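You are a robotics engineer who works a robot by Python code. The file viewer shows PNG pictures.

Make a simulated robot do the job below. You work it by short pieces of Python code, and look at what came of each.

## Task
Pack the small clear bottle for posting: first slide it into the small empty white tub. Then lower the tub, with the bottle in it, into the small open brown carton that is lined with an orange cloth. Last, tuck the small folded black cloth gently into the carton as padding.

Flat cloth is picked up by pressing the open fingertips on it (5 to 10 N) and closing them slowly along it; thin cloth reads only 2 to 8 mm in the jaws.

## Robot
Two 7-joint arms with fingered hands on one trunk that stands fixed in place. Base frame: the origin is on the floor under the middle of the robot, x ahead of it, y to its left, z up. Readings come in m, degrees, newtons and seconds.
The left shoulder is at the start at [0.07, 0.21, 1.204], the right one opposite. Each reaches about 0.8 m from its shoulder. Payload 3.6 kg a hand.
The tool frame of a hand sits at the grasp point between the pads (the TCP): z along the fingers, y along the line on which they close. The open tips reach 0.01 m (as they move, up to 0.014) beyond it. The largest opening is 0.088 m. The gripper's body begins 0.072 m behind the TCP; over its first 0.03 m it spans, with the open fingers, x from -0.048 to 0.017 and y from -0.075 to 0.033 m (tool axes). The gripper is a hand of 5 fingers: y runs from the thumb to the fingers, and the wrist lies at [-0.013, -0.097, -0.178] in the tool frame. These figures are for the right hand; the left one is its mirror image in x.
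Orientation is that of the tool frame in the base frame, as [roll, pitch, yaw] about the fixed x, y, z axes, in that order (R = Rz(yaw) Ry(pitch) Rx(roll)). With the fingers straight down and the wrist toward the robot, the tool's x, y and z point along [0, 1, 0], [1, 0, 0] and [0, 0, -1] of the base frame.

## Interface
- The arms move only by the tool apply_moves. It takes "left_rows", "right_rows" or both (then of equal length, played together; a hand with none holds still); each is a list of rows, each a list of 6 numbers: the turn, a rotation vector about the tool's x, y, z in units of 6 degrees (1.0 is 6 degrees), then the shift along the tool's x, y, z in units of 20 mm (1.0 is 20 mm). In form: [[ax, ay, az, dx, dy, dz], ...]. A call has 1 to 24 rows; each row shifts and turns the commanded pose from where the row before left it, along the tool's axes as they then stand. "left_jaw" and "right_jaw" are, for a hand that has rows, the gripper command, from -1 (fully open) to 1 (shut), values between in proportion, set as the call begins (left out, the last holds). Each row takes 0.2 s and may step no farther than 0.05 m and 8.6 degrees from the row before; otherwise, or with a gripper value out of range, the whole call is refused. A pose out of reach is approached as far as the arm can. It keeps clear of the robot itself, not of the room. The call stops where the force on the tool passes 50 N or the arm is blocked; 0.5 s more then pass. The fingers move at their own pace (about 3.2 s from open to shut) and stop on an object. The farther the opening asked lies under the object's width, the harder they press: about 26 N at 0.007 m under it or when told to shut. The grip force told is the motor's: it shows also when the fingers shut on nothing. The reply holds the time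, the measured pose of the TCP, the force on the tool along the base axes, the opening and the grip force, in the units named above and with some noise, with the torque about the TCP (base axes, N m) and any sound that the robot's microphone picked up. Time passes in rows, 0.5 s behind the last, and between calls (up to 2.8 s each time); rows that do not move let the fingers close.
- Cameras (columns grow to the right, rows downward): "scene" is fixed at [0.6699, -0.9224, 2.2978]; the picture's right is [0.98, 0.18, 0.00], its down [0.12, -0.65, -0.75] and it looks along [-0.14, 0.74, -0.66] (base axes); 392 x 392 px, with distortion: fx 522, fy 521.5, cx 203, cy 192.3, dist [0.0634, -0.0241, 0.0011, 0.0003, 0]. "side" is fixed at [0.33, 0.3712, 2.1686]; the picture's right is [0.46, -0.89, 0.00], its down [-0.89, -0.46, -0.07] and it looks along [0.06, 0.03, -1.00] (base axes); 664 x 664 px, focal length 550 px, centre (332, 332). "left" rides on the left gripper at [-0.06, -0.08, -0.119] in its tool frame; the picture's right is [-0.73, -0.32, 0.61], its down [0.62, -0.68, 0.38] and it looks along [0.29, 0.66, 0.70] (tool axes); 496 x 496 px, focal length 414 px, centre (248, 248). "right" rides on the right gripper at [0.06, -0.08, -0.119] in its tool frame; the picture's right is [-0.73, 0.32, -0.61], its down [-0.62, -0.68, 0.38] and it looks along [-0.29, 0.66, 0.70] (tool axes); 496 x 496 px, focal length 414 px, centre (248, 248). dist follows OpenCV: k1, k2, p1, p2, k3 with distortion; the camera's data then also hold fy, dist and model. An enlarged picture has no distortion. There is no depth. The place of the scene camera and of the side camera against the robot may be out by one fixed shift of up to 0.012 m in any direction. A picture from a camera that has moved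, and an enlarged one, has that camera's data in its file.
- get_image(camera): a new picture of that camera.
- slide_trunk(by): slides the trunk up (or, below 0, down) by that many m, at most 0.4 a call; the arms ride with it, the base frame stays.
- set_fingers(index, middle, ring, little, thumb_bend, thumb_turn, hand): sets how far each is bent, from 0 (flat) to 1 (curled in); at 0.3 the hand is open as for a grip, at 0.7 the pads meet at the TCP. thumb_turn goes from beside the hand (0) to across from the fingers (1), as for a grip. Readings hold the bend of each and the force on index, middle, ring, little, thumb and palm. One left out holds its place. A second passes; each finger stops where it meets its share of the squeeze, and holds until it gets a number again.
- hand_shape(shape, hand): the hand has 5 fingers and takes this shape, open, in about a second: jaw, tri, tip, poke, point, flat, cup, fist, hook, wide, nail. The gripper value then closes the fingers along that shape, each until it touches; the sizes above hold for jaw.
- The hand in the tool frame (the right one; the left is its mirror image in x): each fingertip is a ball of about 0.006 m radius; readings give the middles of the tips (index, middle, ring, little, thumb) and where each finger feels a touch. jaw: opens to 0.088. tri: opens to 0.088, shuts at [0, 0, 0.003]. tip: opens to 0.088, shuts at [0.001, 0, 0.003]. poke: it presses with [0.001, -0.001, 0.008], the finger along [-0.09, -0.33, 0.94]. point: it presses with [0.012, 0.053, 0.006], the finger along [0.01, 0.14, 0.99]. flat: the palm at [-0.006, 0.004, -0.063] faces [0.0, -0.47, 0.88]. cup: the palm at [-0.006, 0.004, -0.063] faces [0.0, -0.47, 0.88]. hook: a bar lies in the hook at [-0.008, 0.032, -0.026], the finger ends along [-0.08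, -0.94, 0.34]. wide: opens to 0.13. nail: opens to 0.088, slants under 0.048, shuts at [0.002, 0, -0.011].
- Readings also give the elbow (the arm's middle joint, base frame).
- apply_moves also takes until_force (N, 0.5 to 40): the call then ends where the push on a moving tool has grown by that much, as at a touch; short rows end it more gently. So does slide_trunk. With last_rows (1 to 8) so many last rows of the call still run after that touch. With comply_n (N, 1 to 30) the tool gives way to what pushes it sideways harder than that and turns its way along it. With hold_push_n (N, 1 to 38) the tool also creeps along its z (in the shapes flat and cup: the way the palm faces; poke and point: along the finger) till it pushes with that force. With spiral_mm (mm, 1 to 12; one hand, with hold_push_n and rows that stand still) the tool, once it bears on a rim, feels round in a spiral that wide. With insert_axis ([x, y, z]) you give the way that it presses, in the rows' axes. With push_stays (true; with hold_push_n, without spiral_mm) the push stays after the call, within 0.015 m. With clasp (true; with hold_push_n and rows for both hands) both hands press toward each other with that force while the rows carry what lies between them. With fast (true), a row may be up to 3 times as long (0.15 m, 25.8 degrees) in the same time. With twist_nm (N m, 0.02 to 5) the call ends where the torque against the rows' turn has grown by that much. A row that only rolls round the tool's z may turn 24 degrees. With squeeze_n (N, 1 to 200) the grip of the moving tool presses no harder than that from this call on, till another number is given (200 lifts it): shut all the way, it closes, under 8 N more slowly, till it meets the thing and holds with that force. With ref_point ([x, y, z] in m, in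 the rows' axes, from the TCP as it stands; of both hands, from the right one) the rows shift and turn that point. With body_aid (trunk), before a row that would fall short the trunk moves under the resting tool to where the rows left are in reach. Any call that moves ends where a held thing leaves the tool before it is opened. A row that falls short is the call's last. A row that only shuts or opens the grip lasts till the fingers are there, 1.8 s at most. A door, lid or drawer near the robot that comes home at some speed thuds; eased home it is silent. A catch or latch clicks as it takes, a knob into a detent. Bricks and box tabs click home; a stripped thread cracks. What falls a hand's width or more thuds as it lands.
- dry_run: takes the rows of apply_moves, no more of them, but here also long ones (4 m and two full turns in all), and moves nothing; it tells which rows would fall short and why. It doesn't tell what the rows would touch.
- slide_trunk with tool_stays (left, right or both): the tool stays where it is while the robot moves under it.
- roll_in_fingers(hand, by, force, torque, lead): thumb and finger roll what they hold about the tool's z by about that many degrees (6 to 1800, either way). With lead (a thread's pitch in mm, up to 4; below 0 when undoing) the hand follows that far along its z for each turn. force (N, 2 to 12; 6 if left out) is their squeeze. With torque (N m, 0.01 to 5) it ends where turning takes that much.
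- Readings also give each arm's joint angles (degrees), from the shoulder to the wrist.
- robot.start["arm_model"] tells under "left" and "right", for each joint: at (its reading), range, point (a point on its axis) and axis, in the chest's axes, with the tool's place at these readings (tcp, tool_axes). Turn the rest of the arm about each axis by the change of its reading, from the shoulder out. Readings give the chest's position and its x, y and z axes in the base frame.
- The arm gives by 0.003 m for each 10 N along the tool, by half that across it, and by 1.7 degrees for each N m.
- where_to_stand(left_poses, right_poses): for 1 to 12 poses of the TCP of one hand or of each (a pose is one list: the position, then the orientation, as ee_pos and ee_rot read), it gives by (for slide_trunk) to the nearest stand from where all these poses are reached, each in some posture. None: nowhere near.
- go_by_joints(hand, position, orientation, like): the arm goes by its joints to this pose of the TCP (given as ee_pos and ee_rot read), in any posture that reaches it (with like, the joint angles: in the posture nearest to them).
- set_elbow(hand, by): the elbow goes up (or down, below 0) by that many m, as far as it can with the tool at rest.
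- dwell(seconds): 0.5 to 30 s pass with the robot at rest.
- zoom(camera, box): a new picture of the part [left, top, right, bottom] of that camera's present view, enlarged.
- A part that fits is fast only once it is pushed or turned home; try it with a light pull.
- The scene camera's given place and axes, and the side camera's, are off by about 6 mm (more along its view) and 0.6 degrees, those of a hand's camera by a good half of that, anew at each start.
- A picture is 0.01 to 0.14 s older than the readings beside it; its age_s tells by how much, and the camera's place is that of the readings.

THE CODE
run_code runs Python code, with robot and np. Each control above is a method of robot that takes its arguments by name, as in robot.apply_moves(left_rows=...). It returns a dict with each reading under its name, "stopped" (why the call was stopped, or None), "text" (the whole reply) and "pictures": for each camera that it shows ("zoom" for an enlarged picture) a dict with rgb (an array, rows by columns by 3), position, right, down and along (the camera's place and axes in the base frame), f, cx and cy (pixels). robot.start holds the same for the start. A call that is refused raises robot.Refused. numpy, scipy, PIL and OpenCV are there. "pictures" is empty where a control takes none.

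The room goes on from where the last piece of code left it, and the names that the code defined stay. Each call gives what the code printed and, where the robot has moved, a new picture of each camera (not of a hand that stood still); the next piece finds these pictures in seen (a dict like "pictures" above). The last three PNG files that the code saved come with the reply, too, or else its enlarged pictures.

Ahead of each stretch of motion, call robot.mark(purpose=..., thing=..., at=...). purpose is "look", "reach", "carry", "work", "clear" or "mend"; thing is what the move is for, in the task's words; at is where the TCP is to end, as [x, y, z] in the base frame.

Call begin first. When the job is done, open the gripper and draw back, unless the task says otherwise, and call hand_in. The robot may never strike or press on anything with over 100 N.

Request:
begin()

```text
The code runs in /workdir/runs/start0.
time_s: 0.0
left_ee_pos: [0.3509, 0.4481, 1.4277]
left_ee_rot: [179.9, 0.0, 89.9]
left_wrist_force: [0.8, 0.0, 0.6]
left_moment: [-0.02, -0.03, 0.01]
left_grip_width: 0.0877
left_finger_force: 0.1
left_shape: jaw
left_bend: [0.3, 0.3, 0.3, 0.3, 0.3, 0.97]
left_finger forces: [0.1, 0.0, 0.0, 0.0, 0.0, 0.0]
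left_fingertips: [[-0.0052, 0.0489, 0.0014], [0.0091, 0.0495, 0.0022], [0.0225, 0.0497, -0.0001], [0.0362, 0.0484, -0.016], [0.0004, -0.0503, 0.0008]]
left_joint angles: [18.9, 146.7, -5.9, 75.9, 150.5, -80.8, -12.7]
left_elbow: [0.0144, 0.3777, 1.4552]
right_ee_pos: [0.344, 0.0505, 1.37]
right_ee_rot: [-179.9, 0.1, 90.0]
right_wrist_force: [0.7, 0.0, -0.4]
right_moment: [0.02, -0.01, 0.01]
right_grip_width: 0.0879
right_finger_force: 0.0
right_shape: jaw
right_bend: [0.3, 0.3, 0.3, 0.3, 0.3, 0.97]
right_finger forces: [0.0, 0.1, 0.0, 0.1, 0.0, 0.0]
right_fingertips: [[0.0051, 0.0491, 0.0026], [-0.0094, 0.0503, 0.0035], [-0.0231, 0.0495, 0.0001], [-0.0366, 0.0475, -0.0162], [0.0004, -0.0495, 0.0007]]
right_joint angles: [168.6, 9.3, -109.0, 91.6, -48.8, 80.8, -108.2]
right_elbow: [0.1427, -0.2333, 1.5002]
trunk travel left (down, up): [-0.739, 0.201]
chest position: [0.0008, 0.0006, 1.2039]
chest axes: [[1.0, -0.0002, -0.0011], [0.0002, 1.0, -0.0014], [0.0011, 0.0014, 1.0]]
at 0 s; pictures: scene, right, left, side
```

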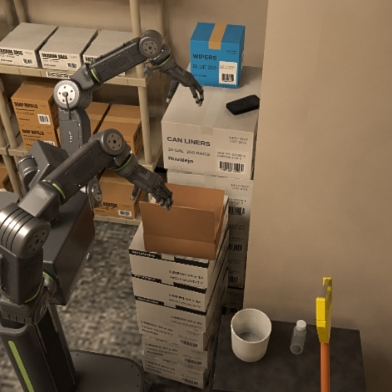

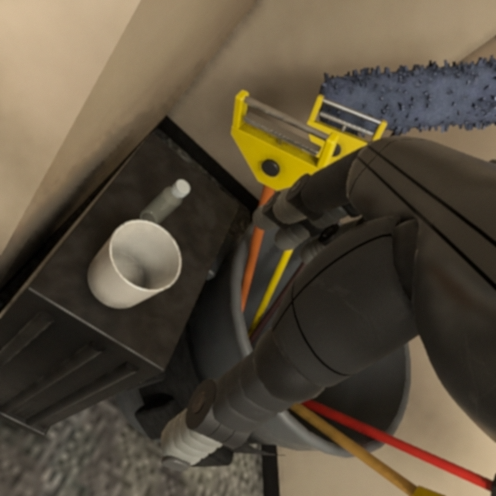

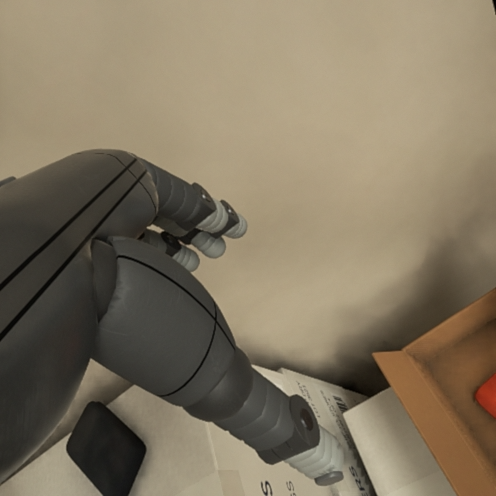

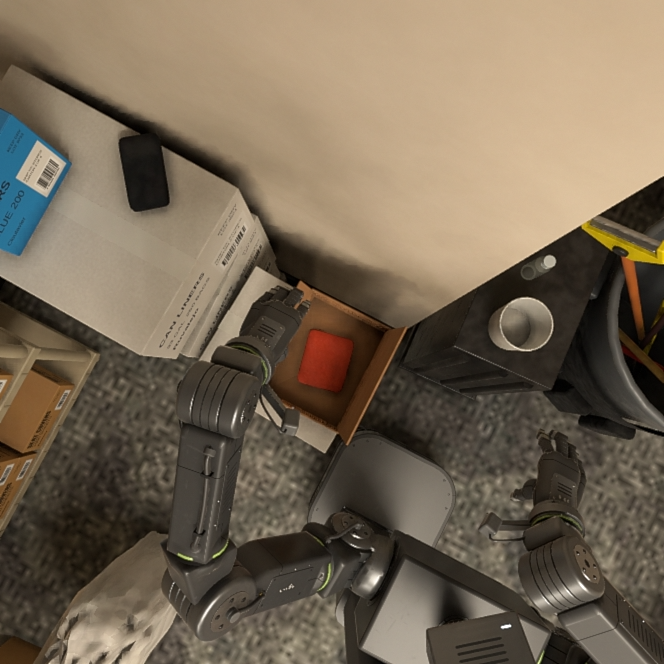

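```python
from PIL import Image
print(robot.start.keys())
for k,v in robot.start['pictures'].items():
    print(k,{a:(b if a!='rgb' else b.shape) for a,b in v.items()})
print(robot.start['arm_model'])
Z={}
def zoom(cam,box,name):
    r=robot.zoom(camera=cam,box=box); p=r['pictures']['zoom']; Z[name]=p
    Image.fromarray(p['rgb']).save(name+'.png'); print(name,{a:(b if a!='rgb' else b.shape) for a,b in p.items()}); return p
zoom('side',[470,235,590,355],'s1');zoom('scene',[220,285,320,385],'c1');zoom('right',[70,165,220,315],'r1')
```

```text
dict_keys(['stopped', 'text', 'time_s', 'left_ee_pos', 'left_ee_rot', 'left_wrist_force', 'left_moment', 'left_grip_width', 'left_finger_force', 'left_shape', 'left_bend', 'left_finger forces', 'left_fingertips', 'left_joint angles', 'left_elbow', 'right_ee_pos', 'right_ee_rot', 'right_wrist_force', 'right_moment', 'right_grip_width', 'right_finger_force', 'right_shape', 'right_bend', 'right_finger forces', 'right_fingertips', 'right_joint angles', 'right_elbow', 'trunk travel left (down, up)', 'chest position', 'chest axes', 'pictures', 'arm_model'])
scene {'position': array([ 0.6699, -0.9224,  2.2978]), 'right': array([0.9832, 0.1824, 0.    ]), 'down': array([ 0.1203, -0.6482, -0.7519]), 'along': array([-0.1372,  0.7393, -0.6593]), 'f': 522.0, 'cx': 203.0, 'cy': 192.3, 'fy': 521.5, 'dist': array([ 0.0634, -0.0241,  0.0011,  0.0003,  0.    ]), 'model': 'radial', 'age_s': 0.035, 'rgb': (392, 392, 3)}
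right {'position': array([0.2654, 0.1105, 1.4906]), 'right': array([ 0.3227, -0.7252,  0.6083]), 'down': array([-0.6817, -0.6239, -0.3821]), 'along': array([ 0.6565, -0.2914, -0.6957]), 'f': 414.5, 'cx': 248.0, 'cy': 248.0, 'age_s': 0.03, 'rgb': (496, 496, 3)}
left {'position': array([0.2702, 0.3878, 1.5457]), 'right': array([-0.3216, -0.7272, -0.6063]), 'down': array([-0.6811,  0.6226, -0.3853]), 'along': array([ 0.6577,  0.2891, -0.6956]), 'f': 414.5, 'cx': 248.0, 'cy': 248.0, 'age_s': 0.044, 'rgb': (496, 496, 3)}
side {'position': array([0.33  , 0.3712, 2.1686]), 'right': array([ 0.4574, -0.8892,  0.    ]), 'down': array([-0.887 , -0.4563, -0.071 ]), 'along': array([ 0.0631,  0.0325, -0.9975]), 'f': 550.2, 'cx': 332.0, 'cy': 332.0, 'age_s': 0.038, 'rgb': (664, 664, 3)}
{'left': {'at': [18.94, 146.74, -5.91, 75.93, 150.45, -80.78, -12.69], 'range': [[-66.0, 170.0], [-23.0, 147.0], [-147.0, 147.0], [2.0, 144.0], [-164.0, 164.0], [-81.0, 81.0], [-172.0, 172.0]], 'point': [[0.0687, 0.1407, 0.0004], [0.0687, 0.2086, 0.0005], [0.0437, 0.259, 0.0733], [0.0131, 0.379, 0.2512], [0.0792, 0.414, 0.314], [0.2502, 0.4568, 0.404], [0.2835, 0.4569, 0.3602]], 'axis': [[0.0, -1.0, -0.0014], [0.9455, -0.0005, 0.3255], [0.2722, -0.5474, -0.7914], [0.0803, 0.8325, -0.5482], [-0.8639, -0.2162, -0.4548], [0.1753, -0.9758, 0.1308], [-0.6044, -0.0018, 0.7966]], 'slides': [False, False, False, False, False, False, False], 'tcp': [0.3477, 0.4446, 0.2265], 'tool_axes': [[-0.0004, 1.0, 0.002], [1.0, 0.0004, 0.0033], [0.0033, 0.002, -1.0]]}, 'right': {'at': [168.55, 9.35, -108.98, 91.63, -48.79, 80.77, -108.25], 'range': [[-66.0, 170.0], [-23.0, 147.0], [-147.0, 147.0], [2.0, 144.0], [-164.0, 164.0], [-81.0, 81.0], [-172.0, 172.0]], 'point': [[0.0687, -0.144, 0.0], [0.0687, -0.212, -0.0001], [0.0866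, -0.227, 0.0889], [0.1386, -0.2351, 0.2991], [0.1766, -0.1517, 0.333], [0.2446, 0.0339, 0.3449], [0.2778, 0.034, 0.301]], 'axis': [[0.0, -1.0, -0.0014], [0.9803, 0.0003, -0.1974], [0.1948, -0.1638, 0.9671], [-0.9166, 0.3206, 0.2389], [0.3435, 0.9372, 0.0601], [-0.7578, 0.3144, -0.5718], [0.6027, 0.0014, -0.798]], 'slides': [False, False, False, False, False, False, False], 'tcp': [0.3417, 0.0468, 0.1672], 'tool_axes': [[0.0002, 1.0, 0.0019], [1.0, -0.0002, 0.0011], [0.0011, 0.0019, -1.0]]}}
s1 {'position': array([0.33  , 0.3712, 2.1686]), 'right': array([ 0.4574, -0.8892,  0.    ]), 'down': array([-0.887 , -0.4563, -0.071 ]), 'along': array([ 0.0631,  0.0325, -0.9975]), 'f': 3044.4, 'cx': -763.6, 'cy': 536.7, 'age_s': 0.038, 'rgb': (664, 664, 3)}
c1 {'position': array([ 0.6699, -0.9224,  2.2978]), 'right': array([0.9832, 0.1824, 0.    ]), 'down': array([ 0.1203, -0.6482, -0.7519]), 'along': array([-0.1372,  0.7393, -0.6593]), 'f': 2055.6, 'cx': -66.4, 'cy': -362.1, 'age_s': 0.035, 'rgb': (392, 392, 3)}
r1 {'position': array([0.2654, 0.1105, 1.4906]), 'right': array([ 0.3227, -0.7252,  0.6083]), 'down': array([-0.6817, -0.6239, -0.3821]), 'along': array([ 0.6565, -0.2914, -0.6957]), 'f': 1370.6, 'cx': 588.6, 'cy': 274.5, 'age_s': 0.03, 'rgb': (496, 496, 3)}
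at 0 s; pictures: s1.png, c1.png, r1.png
```

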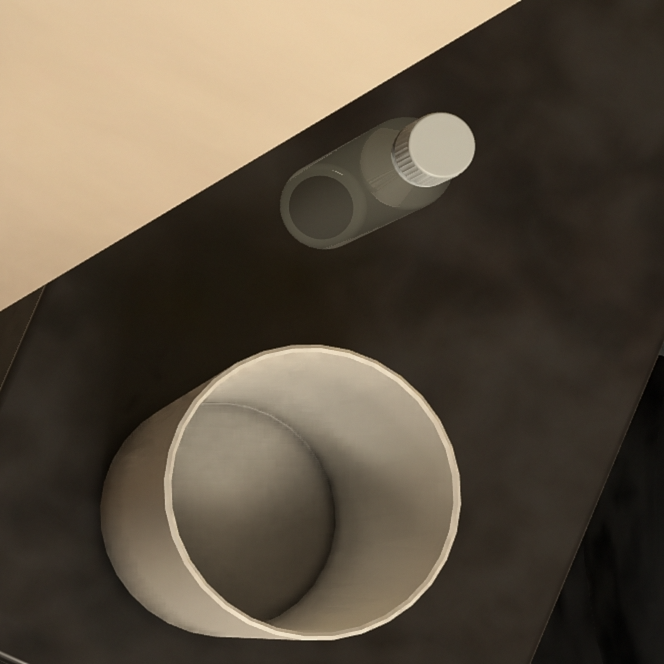

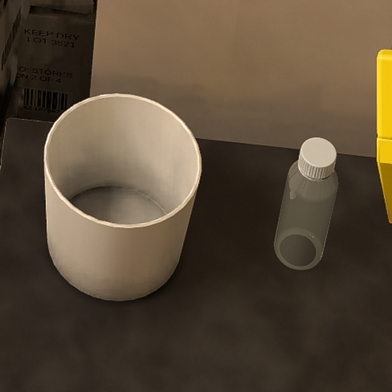

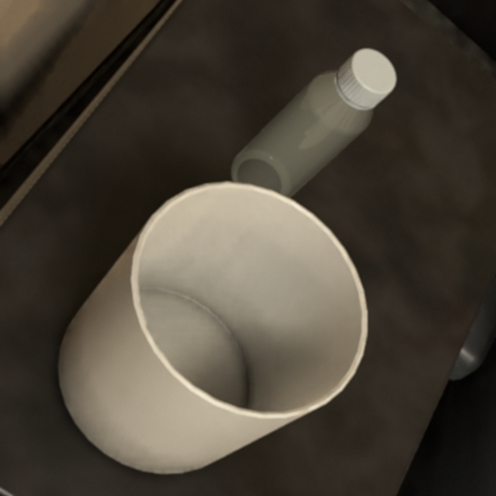

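```python
def ray(p,u,v):
    d=p['along']+p['right']*(u-p['cx'])/p['f']+p['down']*(v-p['cy'])/p.get('fy',p['f'])
    return np.array(p['position']),d/np.linalg.norm(d)
def tri(*obs):
    A=np.zeros((3,3));b=np.zeros(3);rs=[ray(*o) for o in obs]
    for o,d in rs:
        M=np.eye(3)-np.outer(d,d);A+=M;b+=M@o
    x=np.linalg.solve(A,b)
    return x.round(4),[round(float(np.linalg.norm(np.cross(x-o,d))),4) for o,d in rs]
def onz(p,u,v,z):
    o,d=ray(p,u,v);return (o+d*(z-o[2])/d[2]).round(4)
def proj(p,x):
    d=np.array(x)-p['position'];z=d@p['along']
    return np.array([p['cx']+p['f']*(d@p['right'])/z,p['cy']+p.get('fy',p['f'])*(d@p['down'])/z]).T
s1,c1,r1=Z['s1'],Z['c1'],Z['r1']
print('cap',tri((s1,442,146),(c1,318,152),(r1,373,71)))
print('bot',tri((s1,322,207),(c1,298,249),(r1,260,175)))
print('tub',tri((s1,313,492),(c1,122.5,160),(r1,250,299)))
zoom('side',[245,255,425,465],'s2');zoom('scene',[120,165,250,295],'c2');zoom('left',[330,270,496,496],'l2')
```

```text
cap (array([0.7836, 0.0487, 0.9483]), [0.0109, 0.0086, 0.0027])
bot (array([0.7839, 0.0498, 0.8132]), [0.0121, 0.0085, 0.0039])
tub (array([0.636 , 0.0291, 0.9272]), [0.0095, 0.0078, 0.002])
s2 {'position': array([0.33  , 0.3712, 2.1686]), 'right': array([ 0.4574, -0.8892,  0.    ]), 'down': array([-0.887 , -0.4563, -0.071 ]), 'along': array([ 0.0631,  0.0325, -0.9975]), 'f': 1739.7, 'cx': 322.5, 'cy': 243.5, 'age_s': 0.038, 'rgb': (664, 664, 3)}
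c2 {'position': array([ 0.6699, -0.9224,  2.2978]), 'right': array([0.9832, 0.1824, 0.    ]), 'down': array([ 0.1203, -0.6482, -0.7519]), 'along': array([-0.1372,  0.7393, -0.6593]), 'f': 1575.5, 'cx': 250.0, 'cy': 82.6, 'age_s': 0.035, 'rgb': (392, 392, 3)}
l2 {'position': array([0.2702, 0.3878, 1.5457]), 'right': array([-0.3216, -0.7272, -0.6063]), 'down': array([-0.6811,  0.6226, -0.3853]), 'along': array([ 0.6577,  0.2891, -0.6956]), 'f': 909.7, 'cx': -48.3, 'cy': -48.3, 'age_s': 0.044, 'rgb': (496, 496, 3)}
at 0 s; pictures: s2.png, c2.png, l2.png
```

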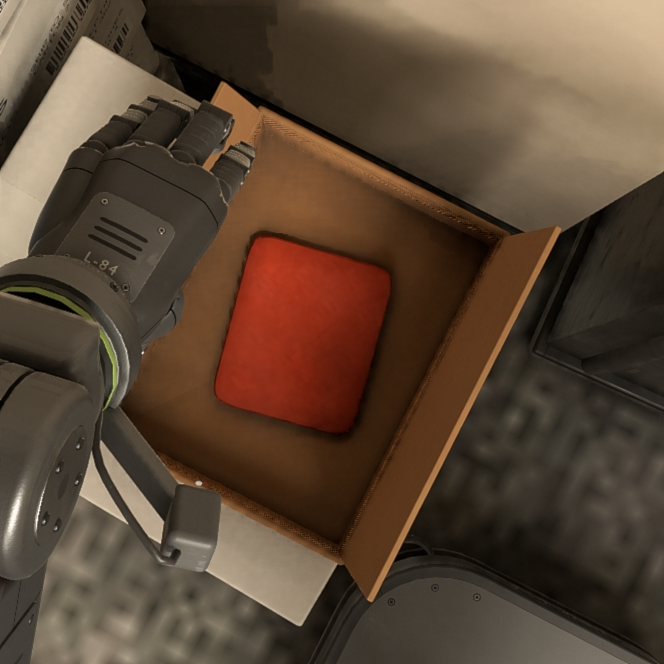

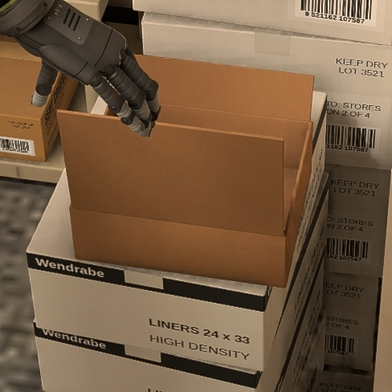

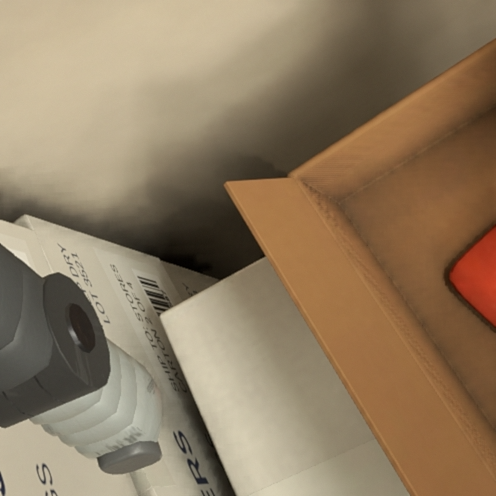

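```python
s2,c2,l2=Z['s2'],Z['c2'],Z['l2']
print('flapR far',tri((s2,559,228),(c2,283,139)))
print('flapR near',tri((s2,372,600),(c2,57,111)))
print('flapL far',tri((s2,221,82),(c2,314,75),(l2,225,182)))
print('rimL far',tri((s2,261,107),(c2,311,122),(l2,292,176)))
print('rimR far',tri((s2,507,234),(c2,285,236)))
print('rimR near',tri((s2,338,562),(c2,70,205)))
print('cloth corner',tri((s2,257,236),(l2,449,272)))
print('stack corner',tri((s2,83,37),(l2,160,313)))
print('stack corner near R',tri((s2,301,625),(c2,27,250)))
zoom('side',[95,120,195,220],'s3');zoom('scene',[205,70,275,140],'c3');zoom('left',[40,376,160,496],'l3')
```

```text
flapR far (array([0.4741, 0.2862, 1.1432]), [0.0073, 0.0073])
flapR near (array([0.2277, 0.2851, 1.1454]), [0.0046, 0.0046])
flapL far (array([0.4737, 0.513 , 1.0379]), [0.0086, 0.0093, 0.0062])
rimL far (array([0.476 , 0.4877, 0.9838]), [0.0072, 0.0086, 0.0058])
rimR far (array([0.4762, 0.3021, 0.9766]), [0.0071, 0.0071])
rimR near (array([0.2235, 0.3032, 0.9804]), [0.0056, 0.0056])
cloth corner (array([0.391 , 0.4484, 0.9618]), [0.0051, 0.0051])
stack corner (array([0.4683, 0.6319, 0.9093]), [0.0069, 0.0069])
stack corner near R (array([0.1633, 0.3014, 0.8937]), [0.0059, 0.0059])
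s3 {'position': array([0.33  , 0.3712, 2.1686]), 'right': array([ 0.4574, -0.8892,  0.    ]), 'down': array([-0.887 , -0.4563, -0.071 ]), 'along': array([ 0.0631,  0.0325, -0.9975]), 'f': 3653.3, 'cx': 1573.7, 'cy': 1407.7, 'age_s': 0.038, 'rgb': (664, 664, 3)}
c3 {'position': array([ 0.6699, -0.9224,  2.2978]), 'right': array([0.9832, 0.1824, 0.    ]), 'down': array([ 0.1203, -0.6482, -0.7519]), 'along': array([-0.1372,  0.7393, -0.6593]), 'f': 2928.6, 'cx': -11.3, 'cy': 685.1, 'age_s': 0.035, 'rgb': (392, 392, 3)}
l3 {'position': array([0.2702, 0.3878, 1.5457]), 'right': array([-0.3216, -0.7272, -0.6063]), 'down': array([-0.6811,  0.6226, -0.3853]), 'along': array([ 0.6577,  0.2891, -0.6956]), 'f': 1713.2, 'cx': 859.7, 'cy': -529.1, 'age_s': 0.044, 'rgb': (496, 496, 3)}
at 0 s; pictures: s3.png, c3.png, l3.png
```

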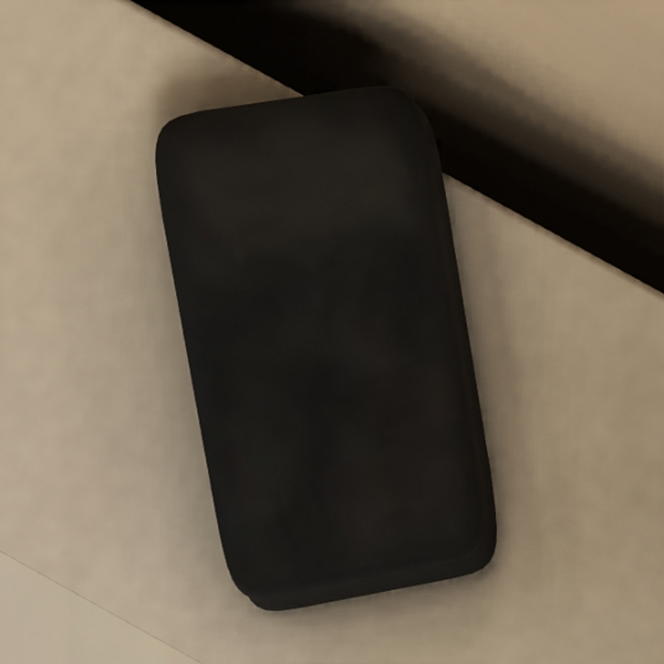

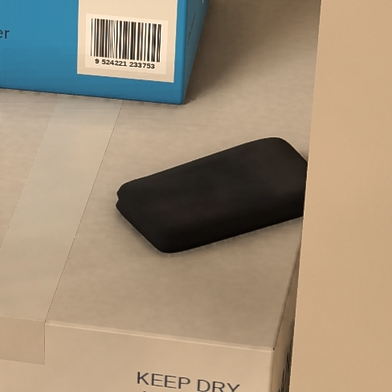

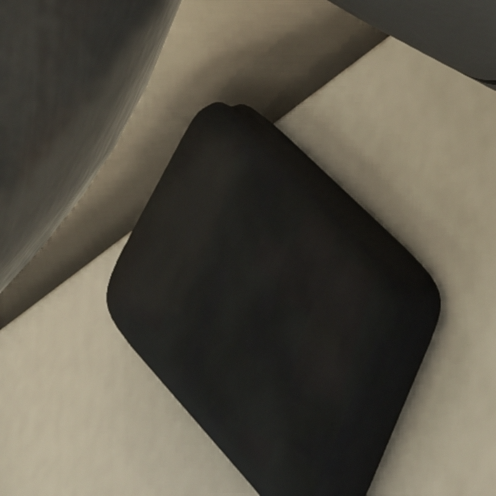

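```python
s3,c3,l3=Z['s3'],Z['c3'],Z['l3']
print('cl near L',tri((s3,238,590),(c3,119,189)))
print('cl far L',tri((s3,165,128),(c3,277,138),(l3,107,298)))
print('cl near R bottom',tri((s3,491,565),(c3,165,252)))
print('cl far R',tri((s3,412,95),(l3,215,103)))
zoom('scene',[0,0,392,392],'c0');zoom('scene',[215,255,352,392],'c4');zoom('side',[444,150,664,420],'s4')
```

```text
cl near L (array([0.4301, 0.8221, 1.2122]), [0.0084, 0.0084])
cl far L (array([0.5324, 0.901 , 1.2087]), [0.0074, 0.0123, 0.0085])
cl near R bottom (array([0.4695, 0.7718, 1.1969]), [0.0089, 0.0089])
cl far R (array([0.5707, 0.8482, 1.1944]), [0.005, 0.005])
c0 {'position': array([ 0.6699, -0.9224,  2.2978]), 'right': array([0.9832, 0.1824, 0.    ]), 'down': array([ 0.1203, -0.6482, -0.7519]), 'along': array([-0.1372,  0.7393, -0.6593]), 'f': 525.8, 'cx': 202.8, 'cy': 192.5, 'age_s': 0.035, 'rgb': (392, 392, 3)}
c4 {'position': array([ 0.6699, -0.9224,  2.2978]), 'right': array([0.9832, 0.1824, 0.    ]), 'down': array([ 0.1203, -0.6482, -0.7519]), 'along': array([-0.1372,  0.7393, -0.6593]), 'f': 1502.6, 'cx': -34.2, 'cy': -178.7, 'age_s': 0.035, 'rgb': (392, 392, 3)}
s4 {'position': array([0.33  , 0.3712, 2.1686]), 'right': array([ 0.4574, -0.8892,  0.    ]), 'down': array([-0.887 , -0.4563, -0.071 ]), 'along': array([ 0.0631,  0.0325, -0.9975]), 'f': 1353.1, 'cx': -152.5, 'cy': 447.6, 'age_s': 0.038, 'rgb': (664, 664, 3)}
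at 0 s; pictures: c0.png, c4.png, s4.png
```

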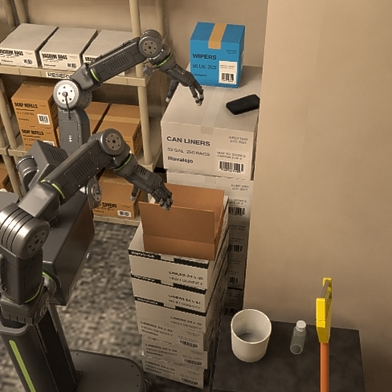

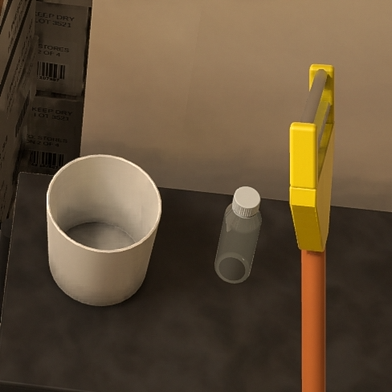

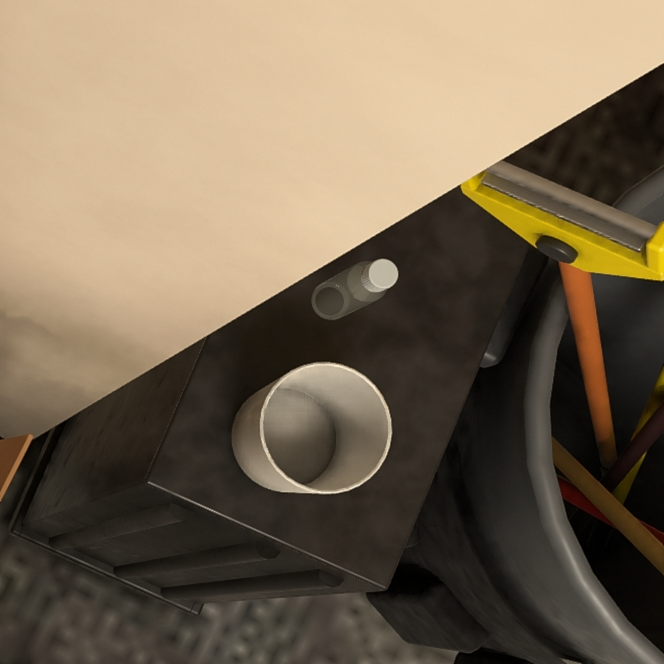

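```python
c0,c4,s4=Z['c0'],Z['c4'],Z['s4']
P=robot.start['pictures'];sd,rt,lf=P['side'],P['right'],P['left']
def az(p,u,v):
    o,d=ray(p,u,v);return o[:2],d[:2]/np.linalg.norm(d[:2])
def x2(*ls):
    A=np.zeros((2,2));b=np.zeros(2)
    for o,d in ls:
        M=np.eye(2)-np.outer(d,d);A+=M;b+=M@o
    return np.linalg.solve(A,b)
print('wall corner',x2(az(s4,664,63),az(c0,267,0)),x2(az(s4,300,283),az(c4,82,150)), az(rt,0,255),az(rt,140,0))
print('stand near L',tri((s4,149,483),(c4,20,172),(rt,30,288)))
print('stand near R',tri((s4,386,590),(rt,164,372)))
print('stand far L',onz(rt,160,128,0.81), onz(c0,359,330,.81))
print('mop knob',tri((s4,555,248),(rt,270,168)))
print('mop top L',tri((c4,321,67),(rt,242,93)))
print('mop top R',tri((c4,303,125),(rt,333,136)))
print('canliner corner',tri((sd,237,187),(c3,274,346)), tri((sd,144,356),(c0,162,118)))
print('left hand tips', [proj(sd,np.array(robot.start['left_ee_pos'])+np.array([t[1],t[0],-t[2]])) for t in robot.start['left_fingertips']])
print('right hand tips', [proj(sd,np.array(robot.start['right_ee_pos'])+np.array([t[1],t[0],-t[2]])) for t in robot.start['right_fingertips']])
zoom('side',[470,415,620,565],'s5');zoom('scene',[80,130,190,240],'c5');zoom('scene',[120,20,220,120],'c6')
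```

```text
wall corner [0.6011696  0.19949178] [0.6063654  0.19260277] (array([0.2654, 0.1105]), array([0.95991365, 0.2802959 ])) (array([0.2654, 0.1105]), array([0.96388754, 0.26630962]))
stand near L (array([0.532 , 0.1309, 0.8167]), [0.01, 0.0074, 0.0031])
stand near R (array([ 0.5284, -0.113 ,  0.8558]), [0.0016, 0.0016])
stand far L [1.0138 0.1517 0.81  ] [0.9938 0.1622 0.81  ]
mop knob (array([ 0.7999, -0.0267,  1.0985]), [0.0019, 0.0019])
mop top L (array([0.84  , 0.0811, 1.1357]), [0.0011, 0.0011])
mop top R (array([ 0.8137, -0.0526,  1.209 ]), [0.0014, 0.0014])
canliner corner (array([0.5555, 0.6796, 1.1923]), [0.0083, 0.0083]) (array([0.2118, 0.6738, 1.2171]), [0.0074, 0.0074])
left hand tips [array([308.56199567, 301.12695029]), array([299.45737676, 296.03460528]), array([290.66386039, 291.18884829]), array([280.17292263, 285.63775283]), array([270.93753153, 364.29599113])]
right hand tips [array([546.75427021, 432.56109299]), array([555.93988866, 436.39175292]), array([565.27667568, 441.58830639]), array([578.25185419, 448.7996614 ]), array([520.32413226, 496.3560662 ])]
s5 {'position': array([0.33  , 0.3712, 2.1686]), 'right': array([ 0.4574, -0.8892,  0.    ]), 'down': array([-0.887 , -0.4563, -0.071 ]), 'along': array([ 0.0631,  0.0325, -0.9975]), 'f': 2435.5, 'cx': -610.9, 'cy': -367.4, 'age_s': 0.038, 'rgb': (664, 664, 3)}
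c5 {'position': array([ 0.6699, -0.9224,  2.2978]), 'right': array([0.9832, 0.1824, 0.    ]), 'down': array([ 0.1203, -0.6482, -0.7519]), 'along': array([-0.1372,  0.7393, -0.6593]), 'f': 1859.0, 'cx': 437.4, 'cy': 221.8, 'age_s': 0.035, 'rgb': (392, 392, 3)}
c6 {'position': array([ 0.6699, -0.9224,  2.2978]), 'right': array([0.9832, 0.1824, 0.    ]), 'down': array([ 0.1203, -0.6482, -0.7519]), 'along': array([-0.1372,  0.7393, -0.6593]), 'f': 2050.5, 'cx': 325.1, 'cy': 674.5, 'age_s': 0.035, 'rgb': (392, 392, 3)}
at 0 s; pictures: s5.png, c5.png, c6.png
```

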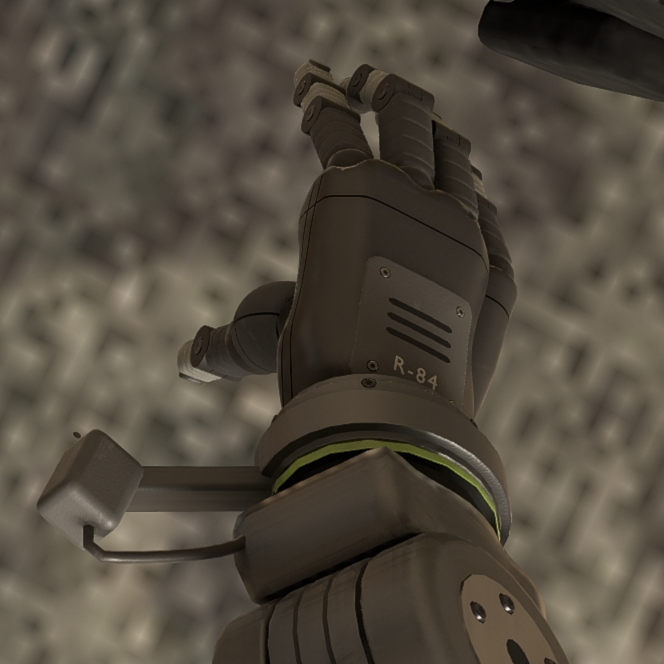

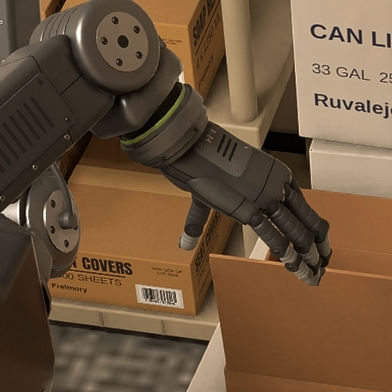

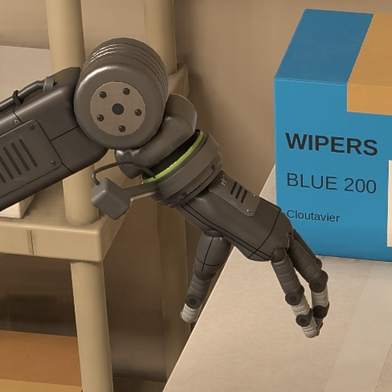

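```python
import cv2
from scipy.spatial.transform import Rotation as Ro
def Rm(rpy): return Ro.from_euler('xyz',rpy,degrees=True).as_matrix()
def tips(r,h): return np.array(r[h+'_ee_pos'])+np.array(r[h+'_fingertips'])@Rm(r[h+'_ee_rot']).T
def zq(cam,box,name):
    p=robot.zoom(camera=cam,box=[int(b) for b in box])['pictures']['zoom']; p['cam']=cam; Z[name]=p; return p
def over(p,pts,rad=0.006,gam=0.7,col=(0,255,0),im=None):
    if im is None: im=(255*(p['rgb']/255.)**gam).astype(np.uint8).copy()
    for x in pts:
        u=proj(p,x);z=(np.array(x)-p['position'])@p['along']
        if z>0 and np.abs(u).max()<5000: cv2.circle(im,(int(round(u[0])),int(round(u[1]))),max(1,int(rad*p['f']/z)),col,1)
    return im
def save(im,n): Image.fromarray(im).save(n+'.png')
S=robot.start
tr,tl=tips(S,'right'),tips(S,'left')
a=zq('side',[490,415,600,525],'s6');b=zq('side',[235,270,345,380],'s7')
save(np.hstack([over(a,tr),over(b,tl)]),'o1')
a=zq('scene',[120,160,186,226],'c7');b=zq('scene',[155,55,221,121],'c8')
save(np.hstack([over(a,tr),over(b,tl)]),'o2')
save(np.hstack([over(rt,tr),over(lf,tl)]),'o3')
```

```text
at 0 s; pictures: o1.png, o2.png, o3.png
```

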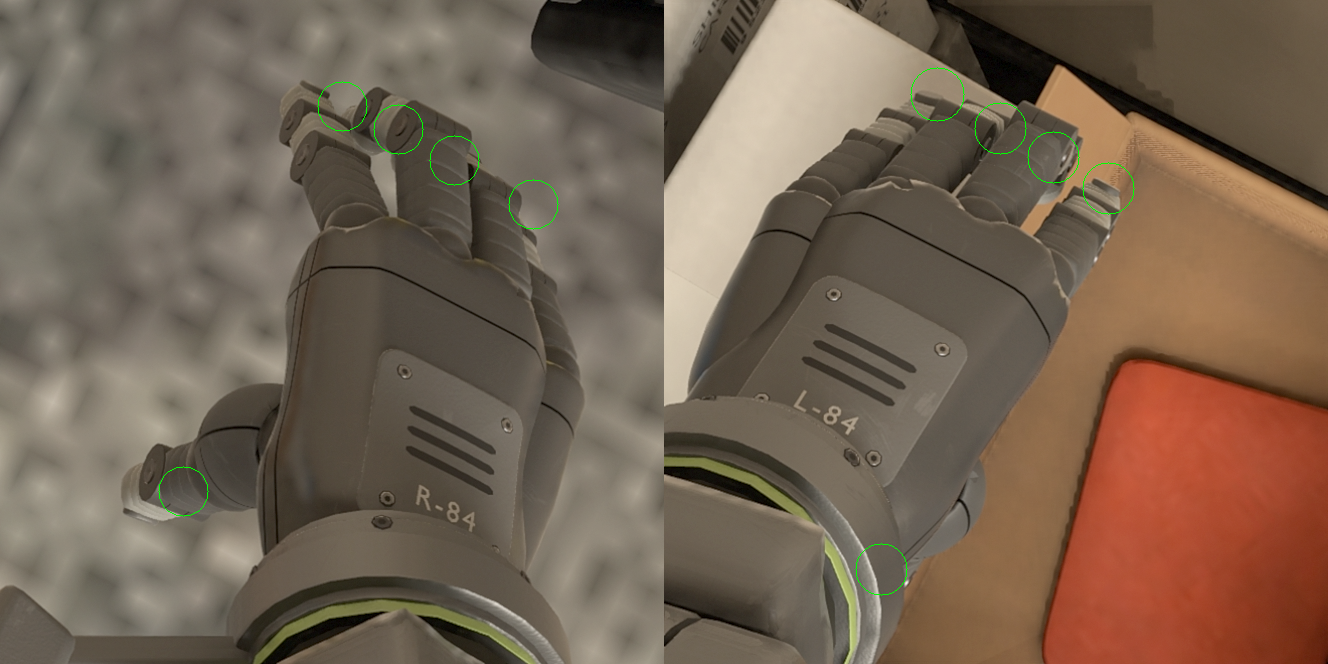

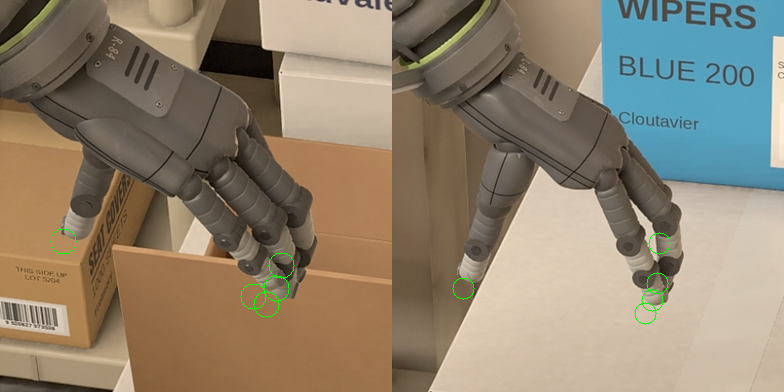

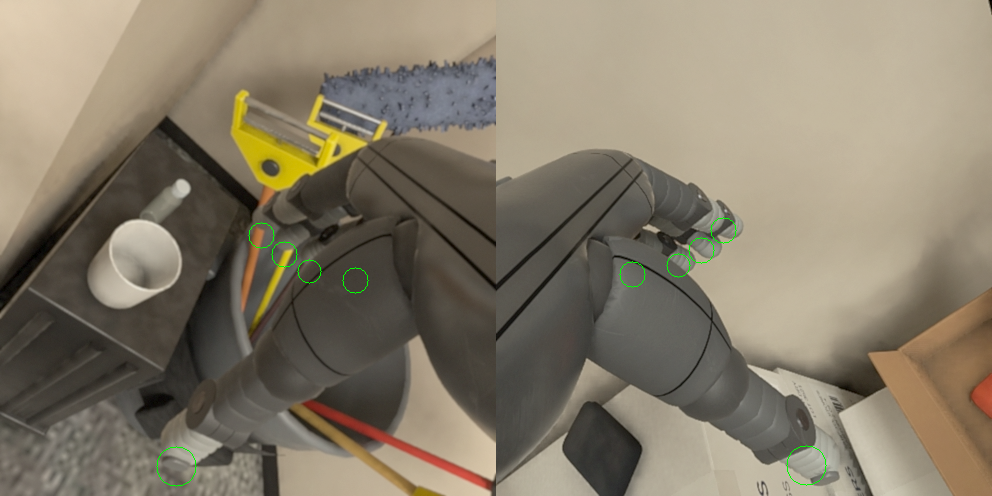

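```python
a=zq('right',[235,180,335,280],'r2');b=zq('right',[135,390,235,490],'r3')
save(np.hstack([over(a,tr,gam=.5),over(b,tr,gam=.6)]),'o1')
a=zq('left',[160,185,260,285],'l4');b=zq('left',[265,396,365,496],'l5')
save(np.hstack([over(a,tl),over(b,tl)]),'o2')
a=zq('right',[200,50,400,250],'r4');b=zq('side',[564,190,664,290],'s8')
save(np.hstack([over(a,[]),cv2.resize(over(b,[]),(496,496))]),'o3')
```

```text
at 0 s; pictures: o1.png, o2.png, o3.png
```

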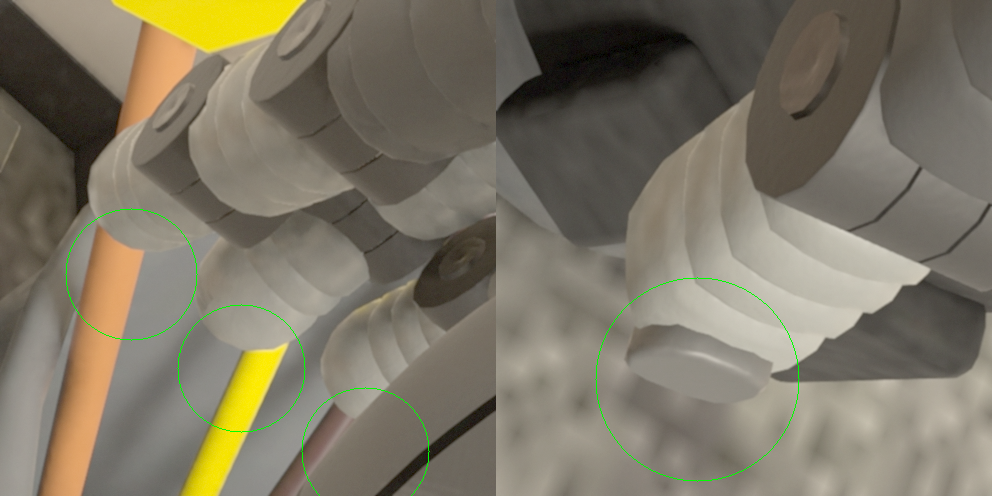

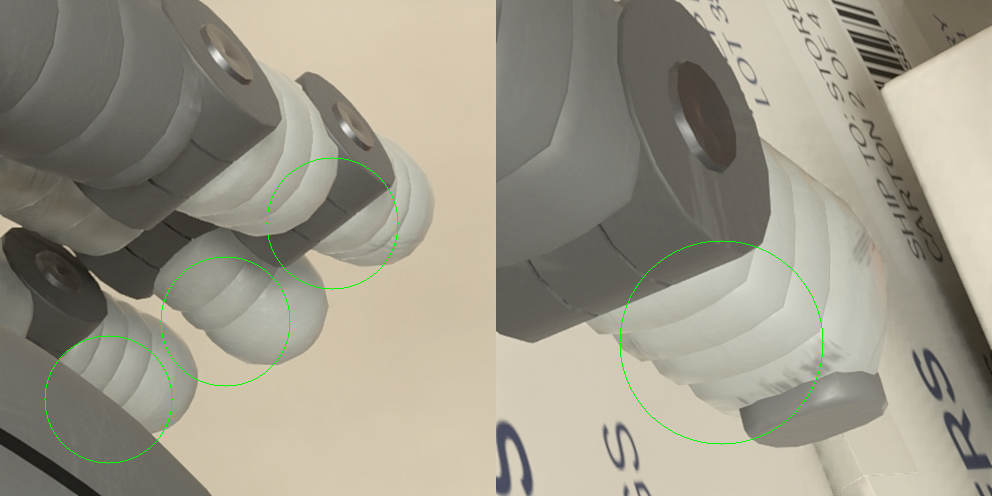

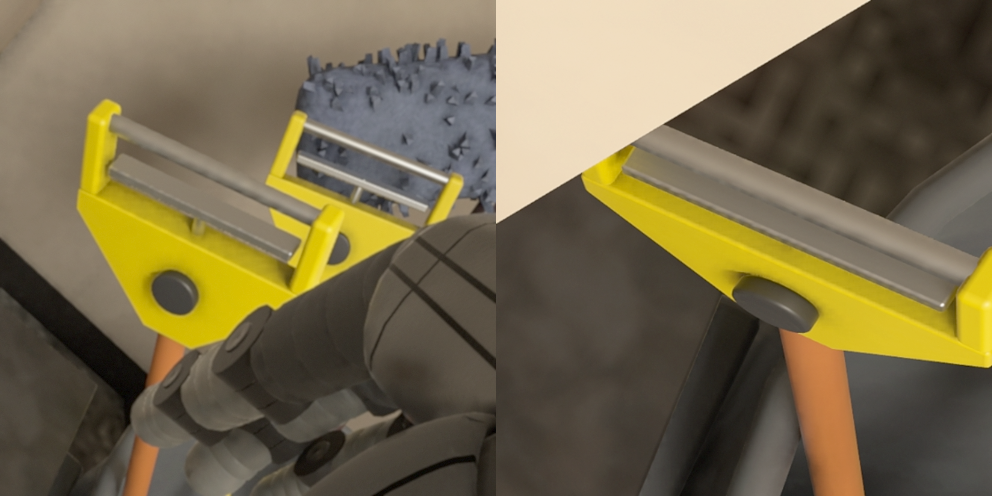

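```python
from scipy.optimize import least_squares
for n,p in Z.items():
    p.setdefault('cam',{'s':'side','c':'scene','r':'right','l':'left'}[n[0]])
for n,c in (('sd','side'),('rt','right'),('lf','left')): Z[n]=P[c];P[c]['cam']=c
CAMS=['side','scene','right','left']
E={c:np.zeros(6) for c in CAMS}
def cor(p,e=None):
    if e is None:e=E[p['cam']]
    B=np.array([p['right'],p['down'],p['along']]).T
    B2=B@Ro.from_rotvec(e[3:]).as_matrix()
    q=dict(p);q['position']=p['position']+B@e[:3];q['right'],q['down'],q['along']=B2.T;return q
nomR=np.array([[0.005,0.049,0.002],[-0.009,0.05,0.003],[-0.023,0.05,0],[-0.036,0.048,-0.016],[0,-0.05,0.001]])
def toW(r,h,t): return np.array(r[h+'_ee_pos'])+(np.array(t)*([1,1,1] if h=='right' else [-1,1,1]))@Rm(r[h+'_ee_rot']).T
tr,tl=toW(S,'right',nomR),toW(S,'left',nomR)
KN=[(tr[4],'s6',146,494,.0015),(tr[0],'s6',305,108,.002),(tl[0],'s7',430,205,.003),(tr[4],'c7',72,226,.0015),(tl[4],'c8',77,274,.0015),(tl[0],'c8',261,298,.0015),
(tr[0],'r2',150,188,.001),(tr[1],'r2',260,290,.001),(tr[2],'r2',382,362,.001),(tr[4],'r3',222,280,.001),
(tl[0],'l4',372,205,.001),(tl[1],'l4',267,304,.001),(tl[2],'l4',138,374,.001),(tl[4],'l5',297,325,.001)]
HAND={'A':[('right','s6',405,371),('left','s7',278,350),('right','c7',168,88),('left','c8',171,117)],
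'B':[('right','s6',507,425),('left','s7',170,295),('right','c7',160,111),('left','c8',183,87)],
'C':[('right','s6',387,498),('left','s7',210,458),('left','c8',127,77)]}
PT={'cap':[('s1',442,146),('c1',318,152),('r1',373,71)],
'bot':[('s1',322,207),('c1',298,249),('r1',260,175)],
'tub':[('s1',313,492),('c1',122.5,160),('r1',250,299)],
'flapRfar':[('s2',559,228),('c2',283,139)],'flapRnear':[('s2',372,600),('c2',57,111)],
'flapLfar':[('s2',221,82),('c2',314,75),('l2',225,182)],'rimLfar':[('s2',261,107),('c2',311,122),('l2',292,176)],
'rimRfar':[('s2',507,234),('c2',285,236)],'rimRnear':[('s2',338,562),('c2',70,205)],
'stackfarL':[('s2',83,37),('l2',160,313)],'stacknearR':[('s2',301,625),('c2',27,250)],
'standnearL':[('s4',149,483),('c4',20,172),('rt',30,288)],
'mopknob':[('s8',(773-496)*664/496,303*664/496),('r4',175,293)],
'moptopL':[('c4',321,67),('r4',105,104)],'moptopR':[('c4',303,125),('r4',332,208)],
'canl':[('sd',237,187),('c3',274,346)]}
def ba(pr=True):
    names=list(PT);hn=list(HAND)
    x0=np.concatenate([np.concatenate([E[c] for c in CAMS])]+[tri(*[(cor(Z[o[0]]),o[1],o[2]) for o in PT[n]])[0] for n in names]+[[0,0,-.1]]*len(hn))
    def res(x,verbose=False):
        e={c:x[6*i:6*i+6] for i,c in enumerate(CAMS)};out=[];cache={}
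        def rr(X,n,u,v,s,tag):
            if n not in cache: cache[n]=cor(Z[n],e[Z[n]['cam']])
            q=cache[n];z=(X-q['position'])@q['along'];d=(proj(q,X)-[u,v])*z/q['f']
            if verbose and np.abs(d).max()>.0018: print('  res',tag,n,(d*1000).round(1))
            out.extend(d/s)
        for c in CAMS:
            sp,sr=(.009,np.radians(.6)) if c in('side','scene') else (.003,np.radians(.3))
            out.extend(e[c][:3]/sp);out.extend(e[c][3:]/sr)
        for X,n,u,v,s in KN: rr(X,n,u,v,s,'kn')
        for i,n in enumerate(names):
            for o in PT[n]: rr(x[24+3*i:27+3*i],*o[:3],o[3] if len(o)>3 else .0015,n)
        k=24+3*len(names)
        for i,n in enumerate(hn):
            for h,pn,u,v in HAND[n]: rr(toW(S,h,x[k+3*i:k+3*i+3]),pn,u,v,.001,n)
        return np.array(out)
    s=least_squares(res,x0,loss='soft_l1',f_scale=2,x_scale=.01)
    res(s.x,pr)
    for i,c in enumerate(CAMS):
        E[c]=s.x[6*i:6*i+6]
        if pr: print(c,(E[c][:3]*1000).round(1),np.degrees(E[c][3:]).round(2))
    W={n:s.x[24+3*i:27+3*i] for i,n in enumerate(names)}
    if pr:
        for n in W: print(n,W[n].round(4))
    return W
W=ba()
```

```text
res kn s6 [-0.8  1.9]
  res kn s7 [-0.3  2.2]
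  res kn c7 [0.4 2.1]
  res C c8 [-2.   0.2]
side [  1.   -5.3 -14.4] [0.   0.23 0.06]
scene [-2.1 -7.8  4.5] [-0.57 -0.13  0.27]
right [-2.3  6.8  1.7] [-0.18  0.37  0.09]
left [-3.3  0.6  1.3] [-0.4  -0.04  0.09]
cap [0.7849 0.0401 0.9453]
bot [0.785  0.0406 0.8096]
tub [0.6365 0.0206 0.924 ]
flapRfar [0.476  0.28   1.1382]
flapRnear [0.2272 0.2797 1.1386]
flapLfar [0.4761 0.5159 1.0238]
rimLfar [0.4782 0.4901 0.969 ]
rimRfar [0.4778 0.2955 0.9704]
rimRnear [0.2227 0.2976 0.9722]
stackfarL [0.4751 0.64   0.8914]
stacknearR [0.1618 0.2957 0.8848]
standnearL [0.5323 0.1227 0.8114]
mopknob [ 0.822  -0.0434  1.0771]
moptopL [0.8341 0.0731 1.1337]
moptopR [ 0.8082 -0.0592  1.2081]
canl [0.5591 0.6825 1.1781]
at 0 s; pictures: none, as the robot has not moved
```

```python
C=lambda n:cor(Z[n])
def ring(c,r,n=72,R=np.eye(3)):
    t=np.linspace(0,2*np.pi,n);return np.array(c)+r*np.c_[np.cos(t),np.sin(t),0*t]@R.T
def dots(p,im,pts,col=(0,255,0)):
    for u in proj(p,np.array(pts)):
        if 0<=u[0]<im.shape[1]-1 and 0<=u[1]<im.shape[0]-1: im[int(round(u[1])),int(round(u[0]))]=col
    return im
q=C('s1')
print('rim',np.linalg.norm(onz(q,165,490,.924)-onz(q,461,494,.924)),np.linalg.norm(onz(q,308,345,.924)-onz(q,316,640,.924)))
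print('cap',np.linalg.norm(onz(q,409,146,.945)-onz(q,475,146,.945)),'body',np.linalg.norm(onz(q,281,207,.812)-onz(q,364,207,.812)))
zq('scene',[278,312,326,360],'c9');zq('scene',[222,302,286,366],'c10')
bx,by=.785,.0403;tx,ty=.6365,.0206
rings=[ring([bx,by,.9453],.0137),ring([bx,by,.928],.0137),ring([bx,by,.905],.019),ring([bx,by,.81],.019),ring([tx,ty,.924],.0622,144),ring([tx,ty,.81],.055,144)]
ims=[]
for n in ['c9','c10','r1','s1']:
    p=C(n);im=over(p,[])
    for r_ in rings:dots(p,im,r_)
    ims.append(im)
save(cv2.resize(np.hstack(ims[:2]),None,fx=1.6,fy=1.6,interpolation=cv2.INTER_CUBIC),'o1');save(ims[2],'o2');save(ims[3],'o3')
q=C('s2')
print('orange corner',tri((q,257,236),(C('l2'),449,272)))
for z in (.905,.92):print([onz(q,*u,z) for u in [(252,230),(394,268),(352,438),(212,399)]])
print('floor corner',tri((C('l2'),333,198),(q,268,122)),onz(C('l2'),333,198,.89))
print('cl near L',tri((C('s3'),238,590),(C('c3'),119,189)))
print('cl far L',tri((C('s3'),165,128),(C('c3'),277,138),(C('l3'),107,298)))
print('cl near R bottom',tri((C('s3'),491,565),(C('c3'),165,252)))
print('cl far R',tri((C('s3'),412,95),(C('l3'),215,103)))
print('wall corner',x2(az(C('s4'),664,63),az(C('c0'),267,0)),x2(az(C('s4'),300,283),az(C('c4'),82,150)))
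print('mop lowL',tri((C('r4'),79,203),(C('s8'),(584-496)*664/496,180*664/496)),'neck',tri((C('r4'),145,325),(C('s8'),(718-496)*664/496,290*664/496)))
```

```text
rim 0.12316302204801569 0.12303678311789523
cap 0.027237657755394443 body 0.03788112986699313
orange corner (array([0.4001, 0.4542, 0.913 ]), [0.0001, 0.0001])
[array([0.4027, 0.4602, 0.905 ]), array([0.4255, 0.3543, 0.905 ]), array([0.3006, 0.3252, 0.905 ]), array([0.2791, 0.4293, 0.905 ])]
[array([0.4019, 0.4591, 0.92  ]), array([0.4244, 0.3545, 0.92  ]), array([0.301 , 0.3257, 0.92  ]), array([0.2798, 0.4286, 0.92  ])]
floor corner (array([0.4818, 0.4896, 0.881 ]), [0.001, 0.001]) [0.4787 0.4892 0.89  ]
cl near L (array([0.4318, 0.8325, 1.1915]), [0.0002, 0.0002])
cl far L (array([0.5351, 0.9094, 1.1979]), [0.0014, 0.0014, 0.0])
cl near R bottom (array([0.4719, 0.7792, 1.1784]), [0.0, 0.0])
cl far R (array([0.578 , 0.8583, 1.189 ]), [0.0003, 0.0003])
wall corner [0.59756986 0.20406832] [0.59858057 0.19915836]
mop lowL (array([0.8399, 0.0427, 1.0624]), [0.0015, 0.0015]) neck (array([ 0.8417, -0.0476,  1.0216]), [0.0071, 0.0071])
at 0 s; pictures: o1.png, o2.png, o3.png
```

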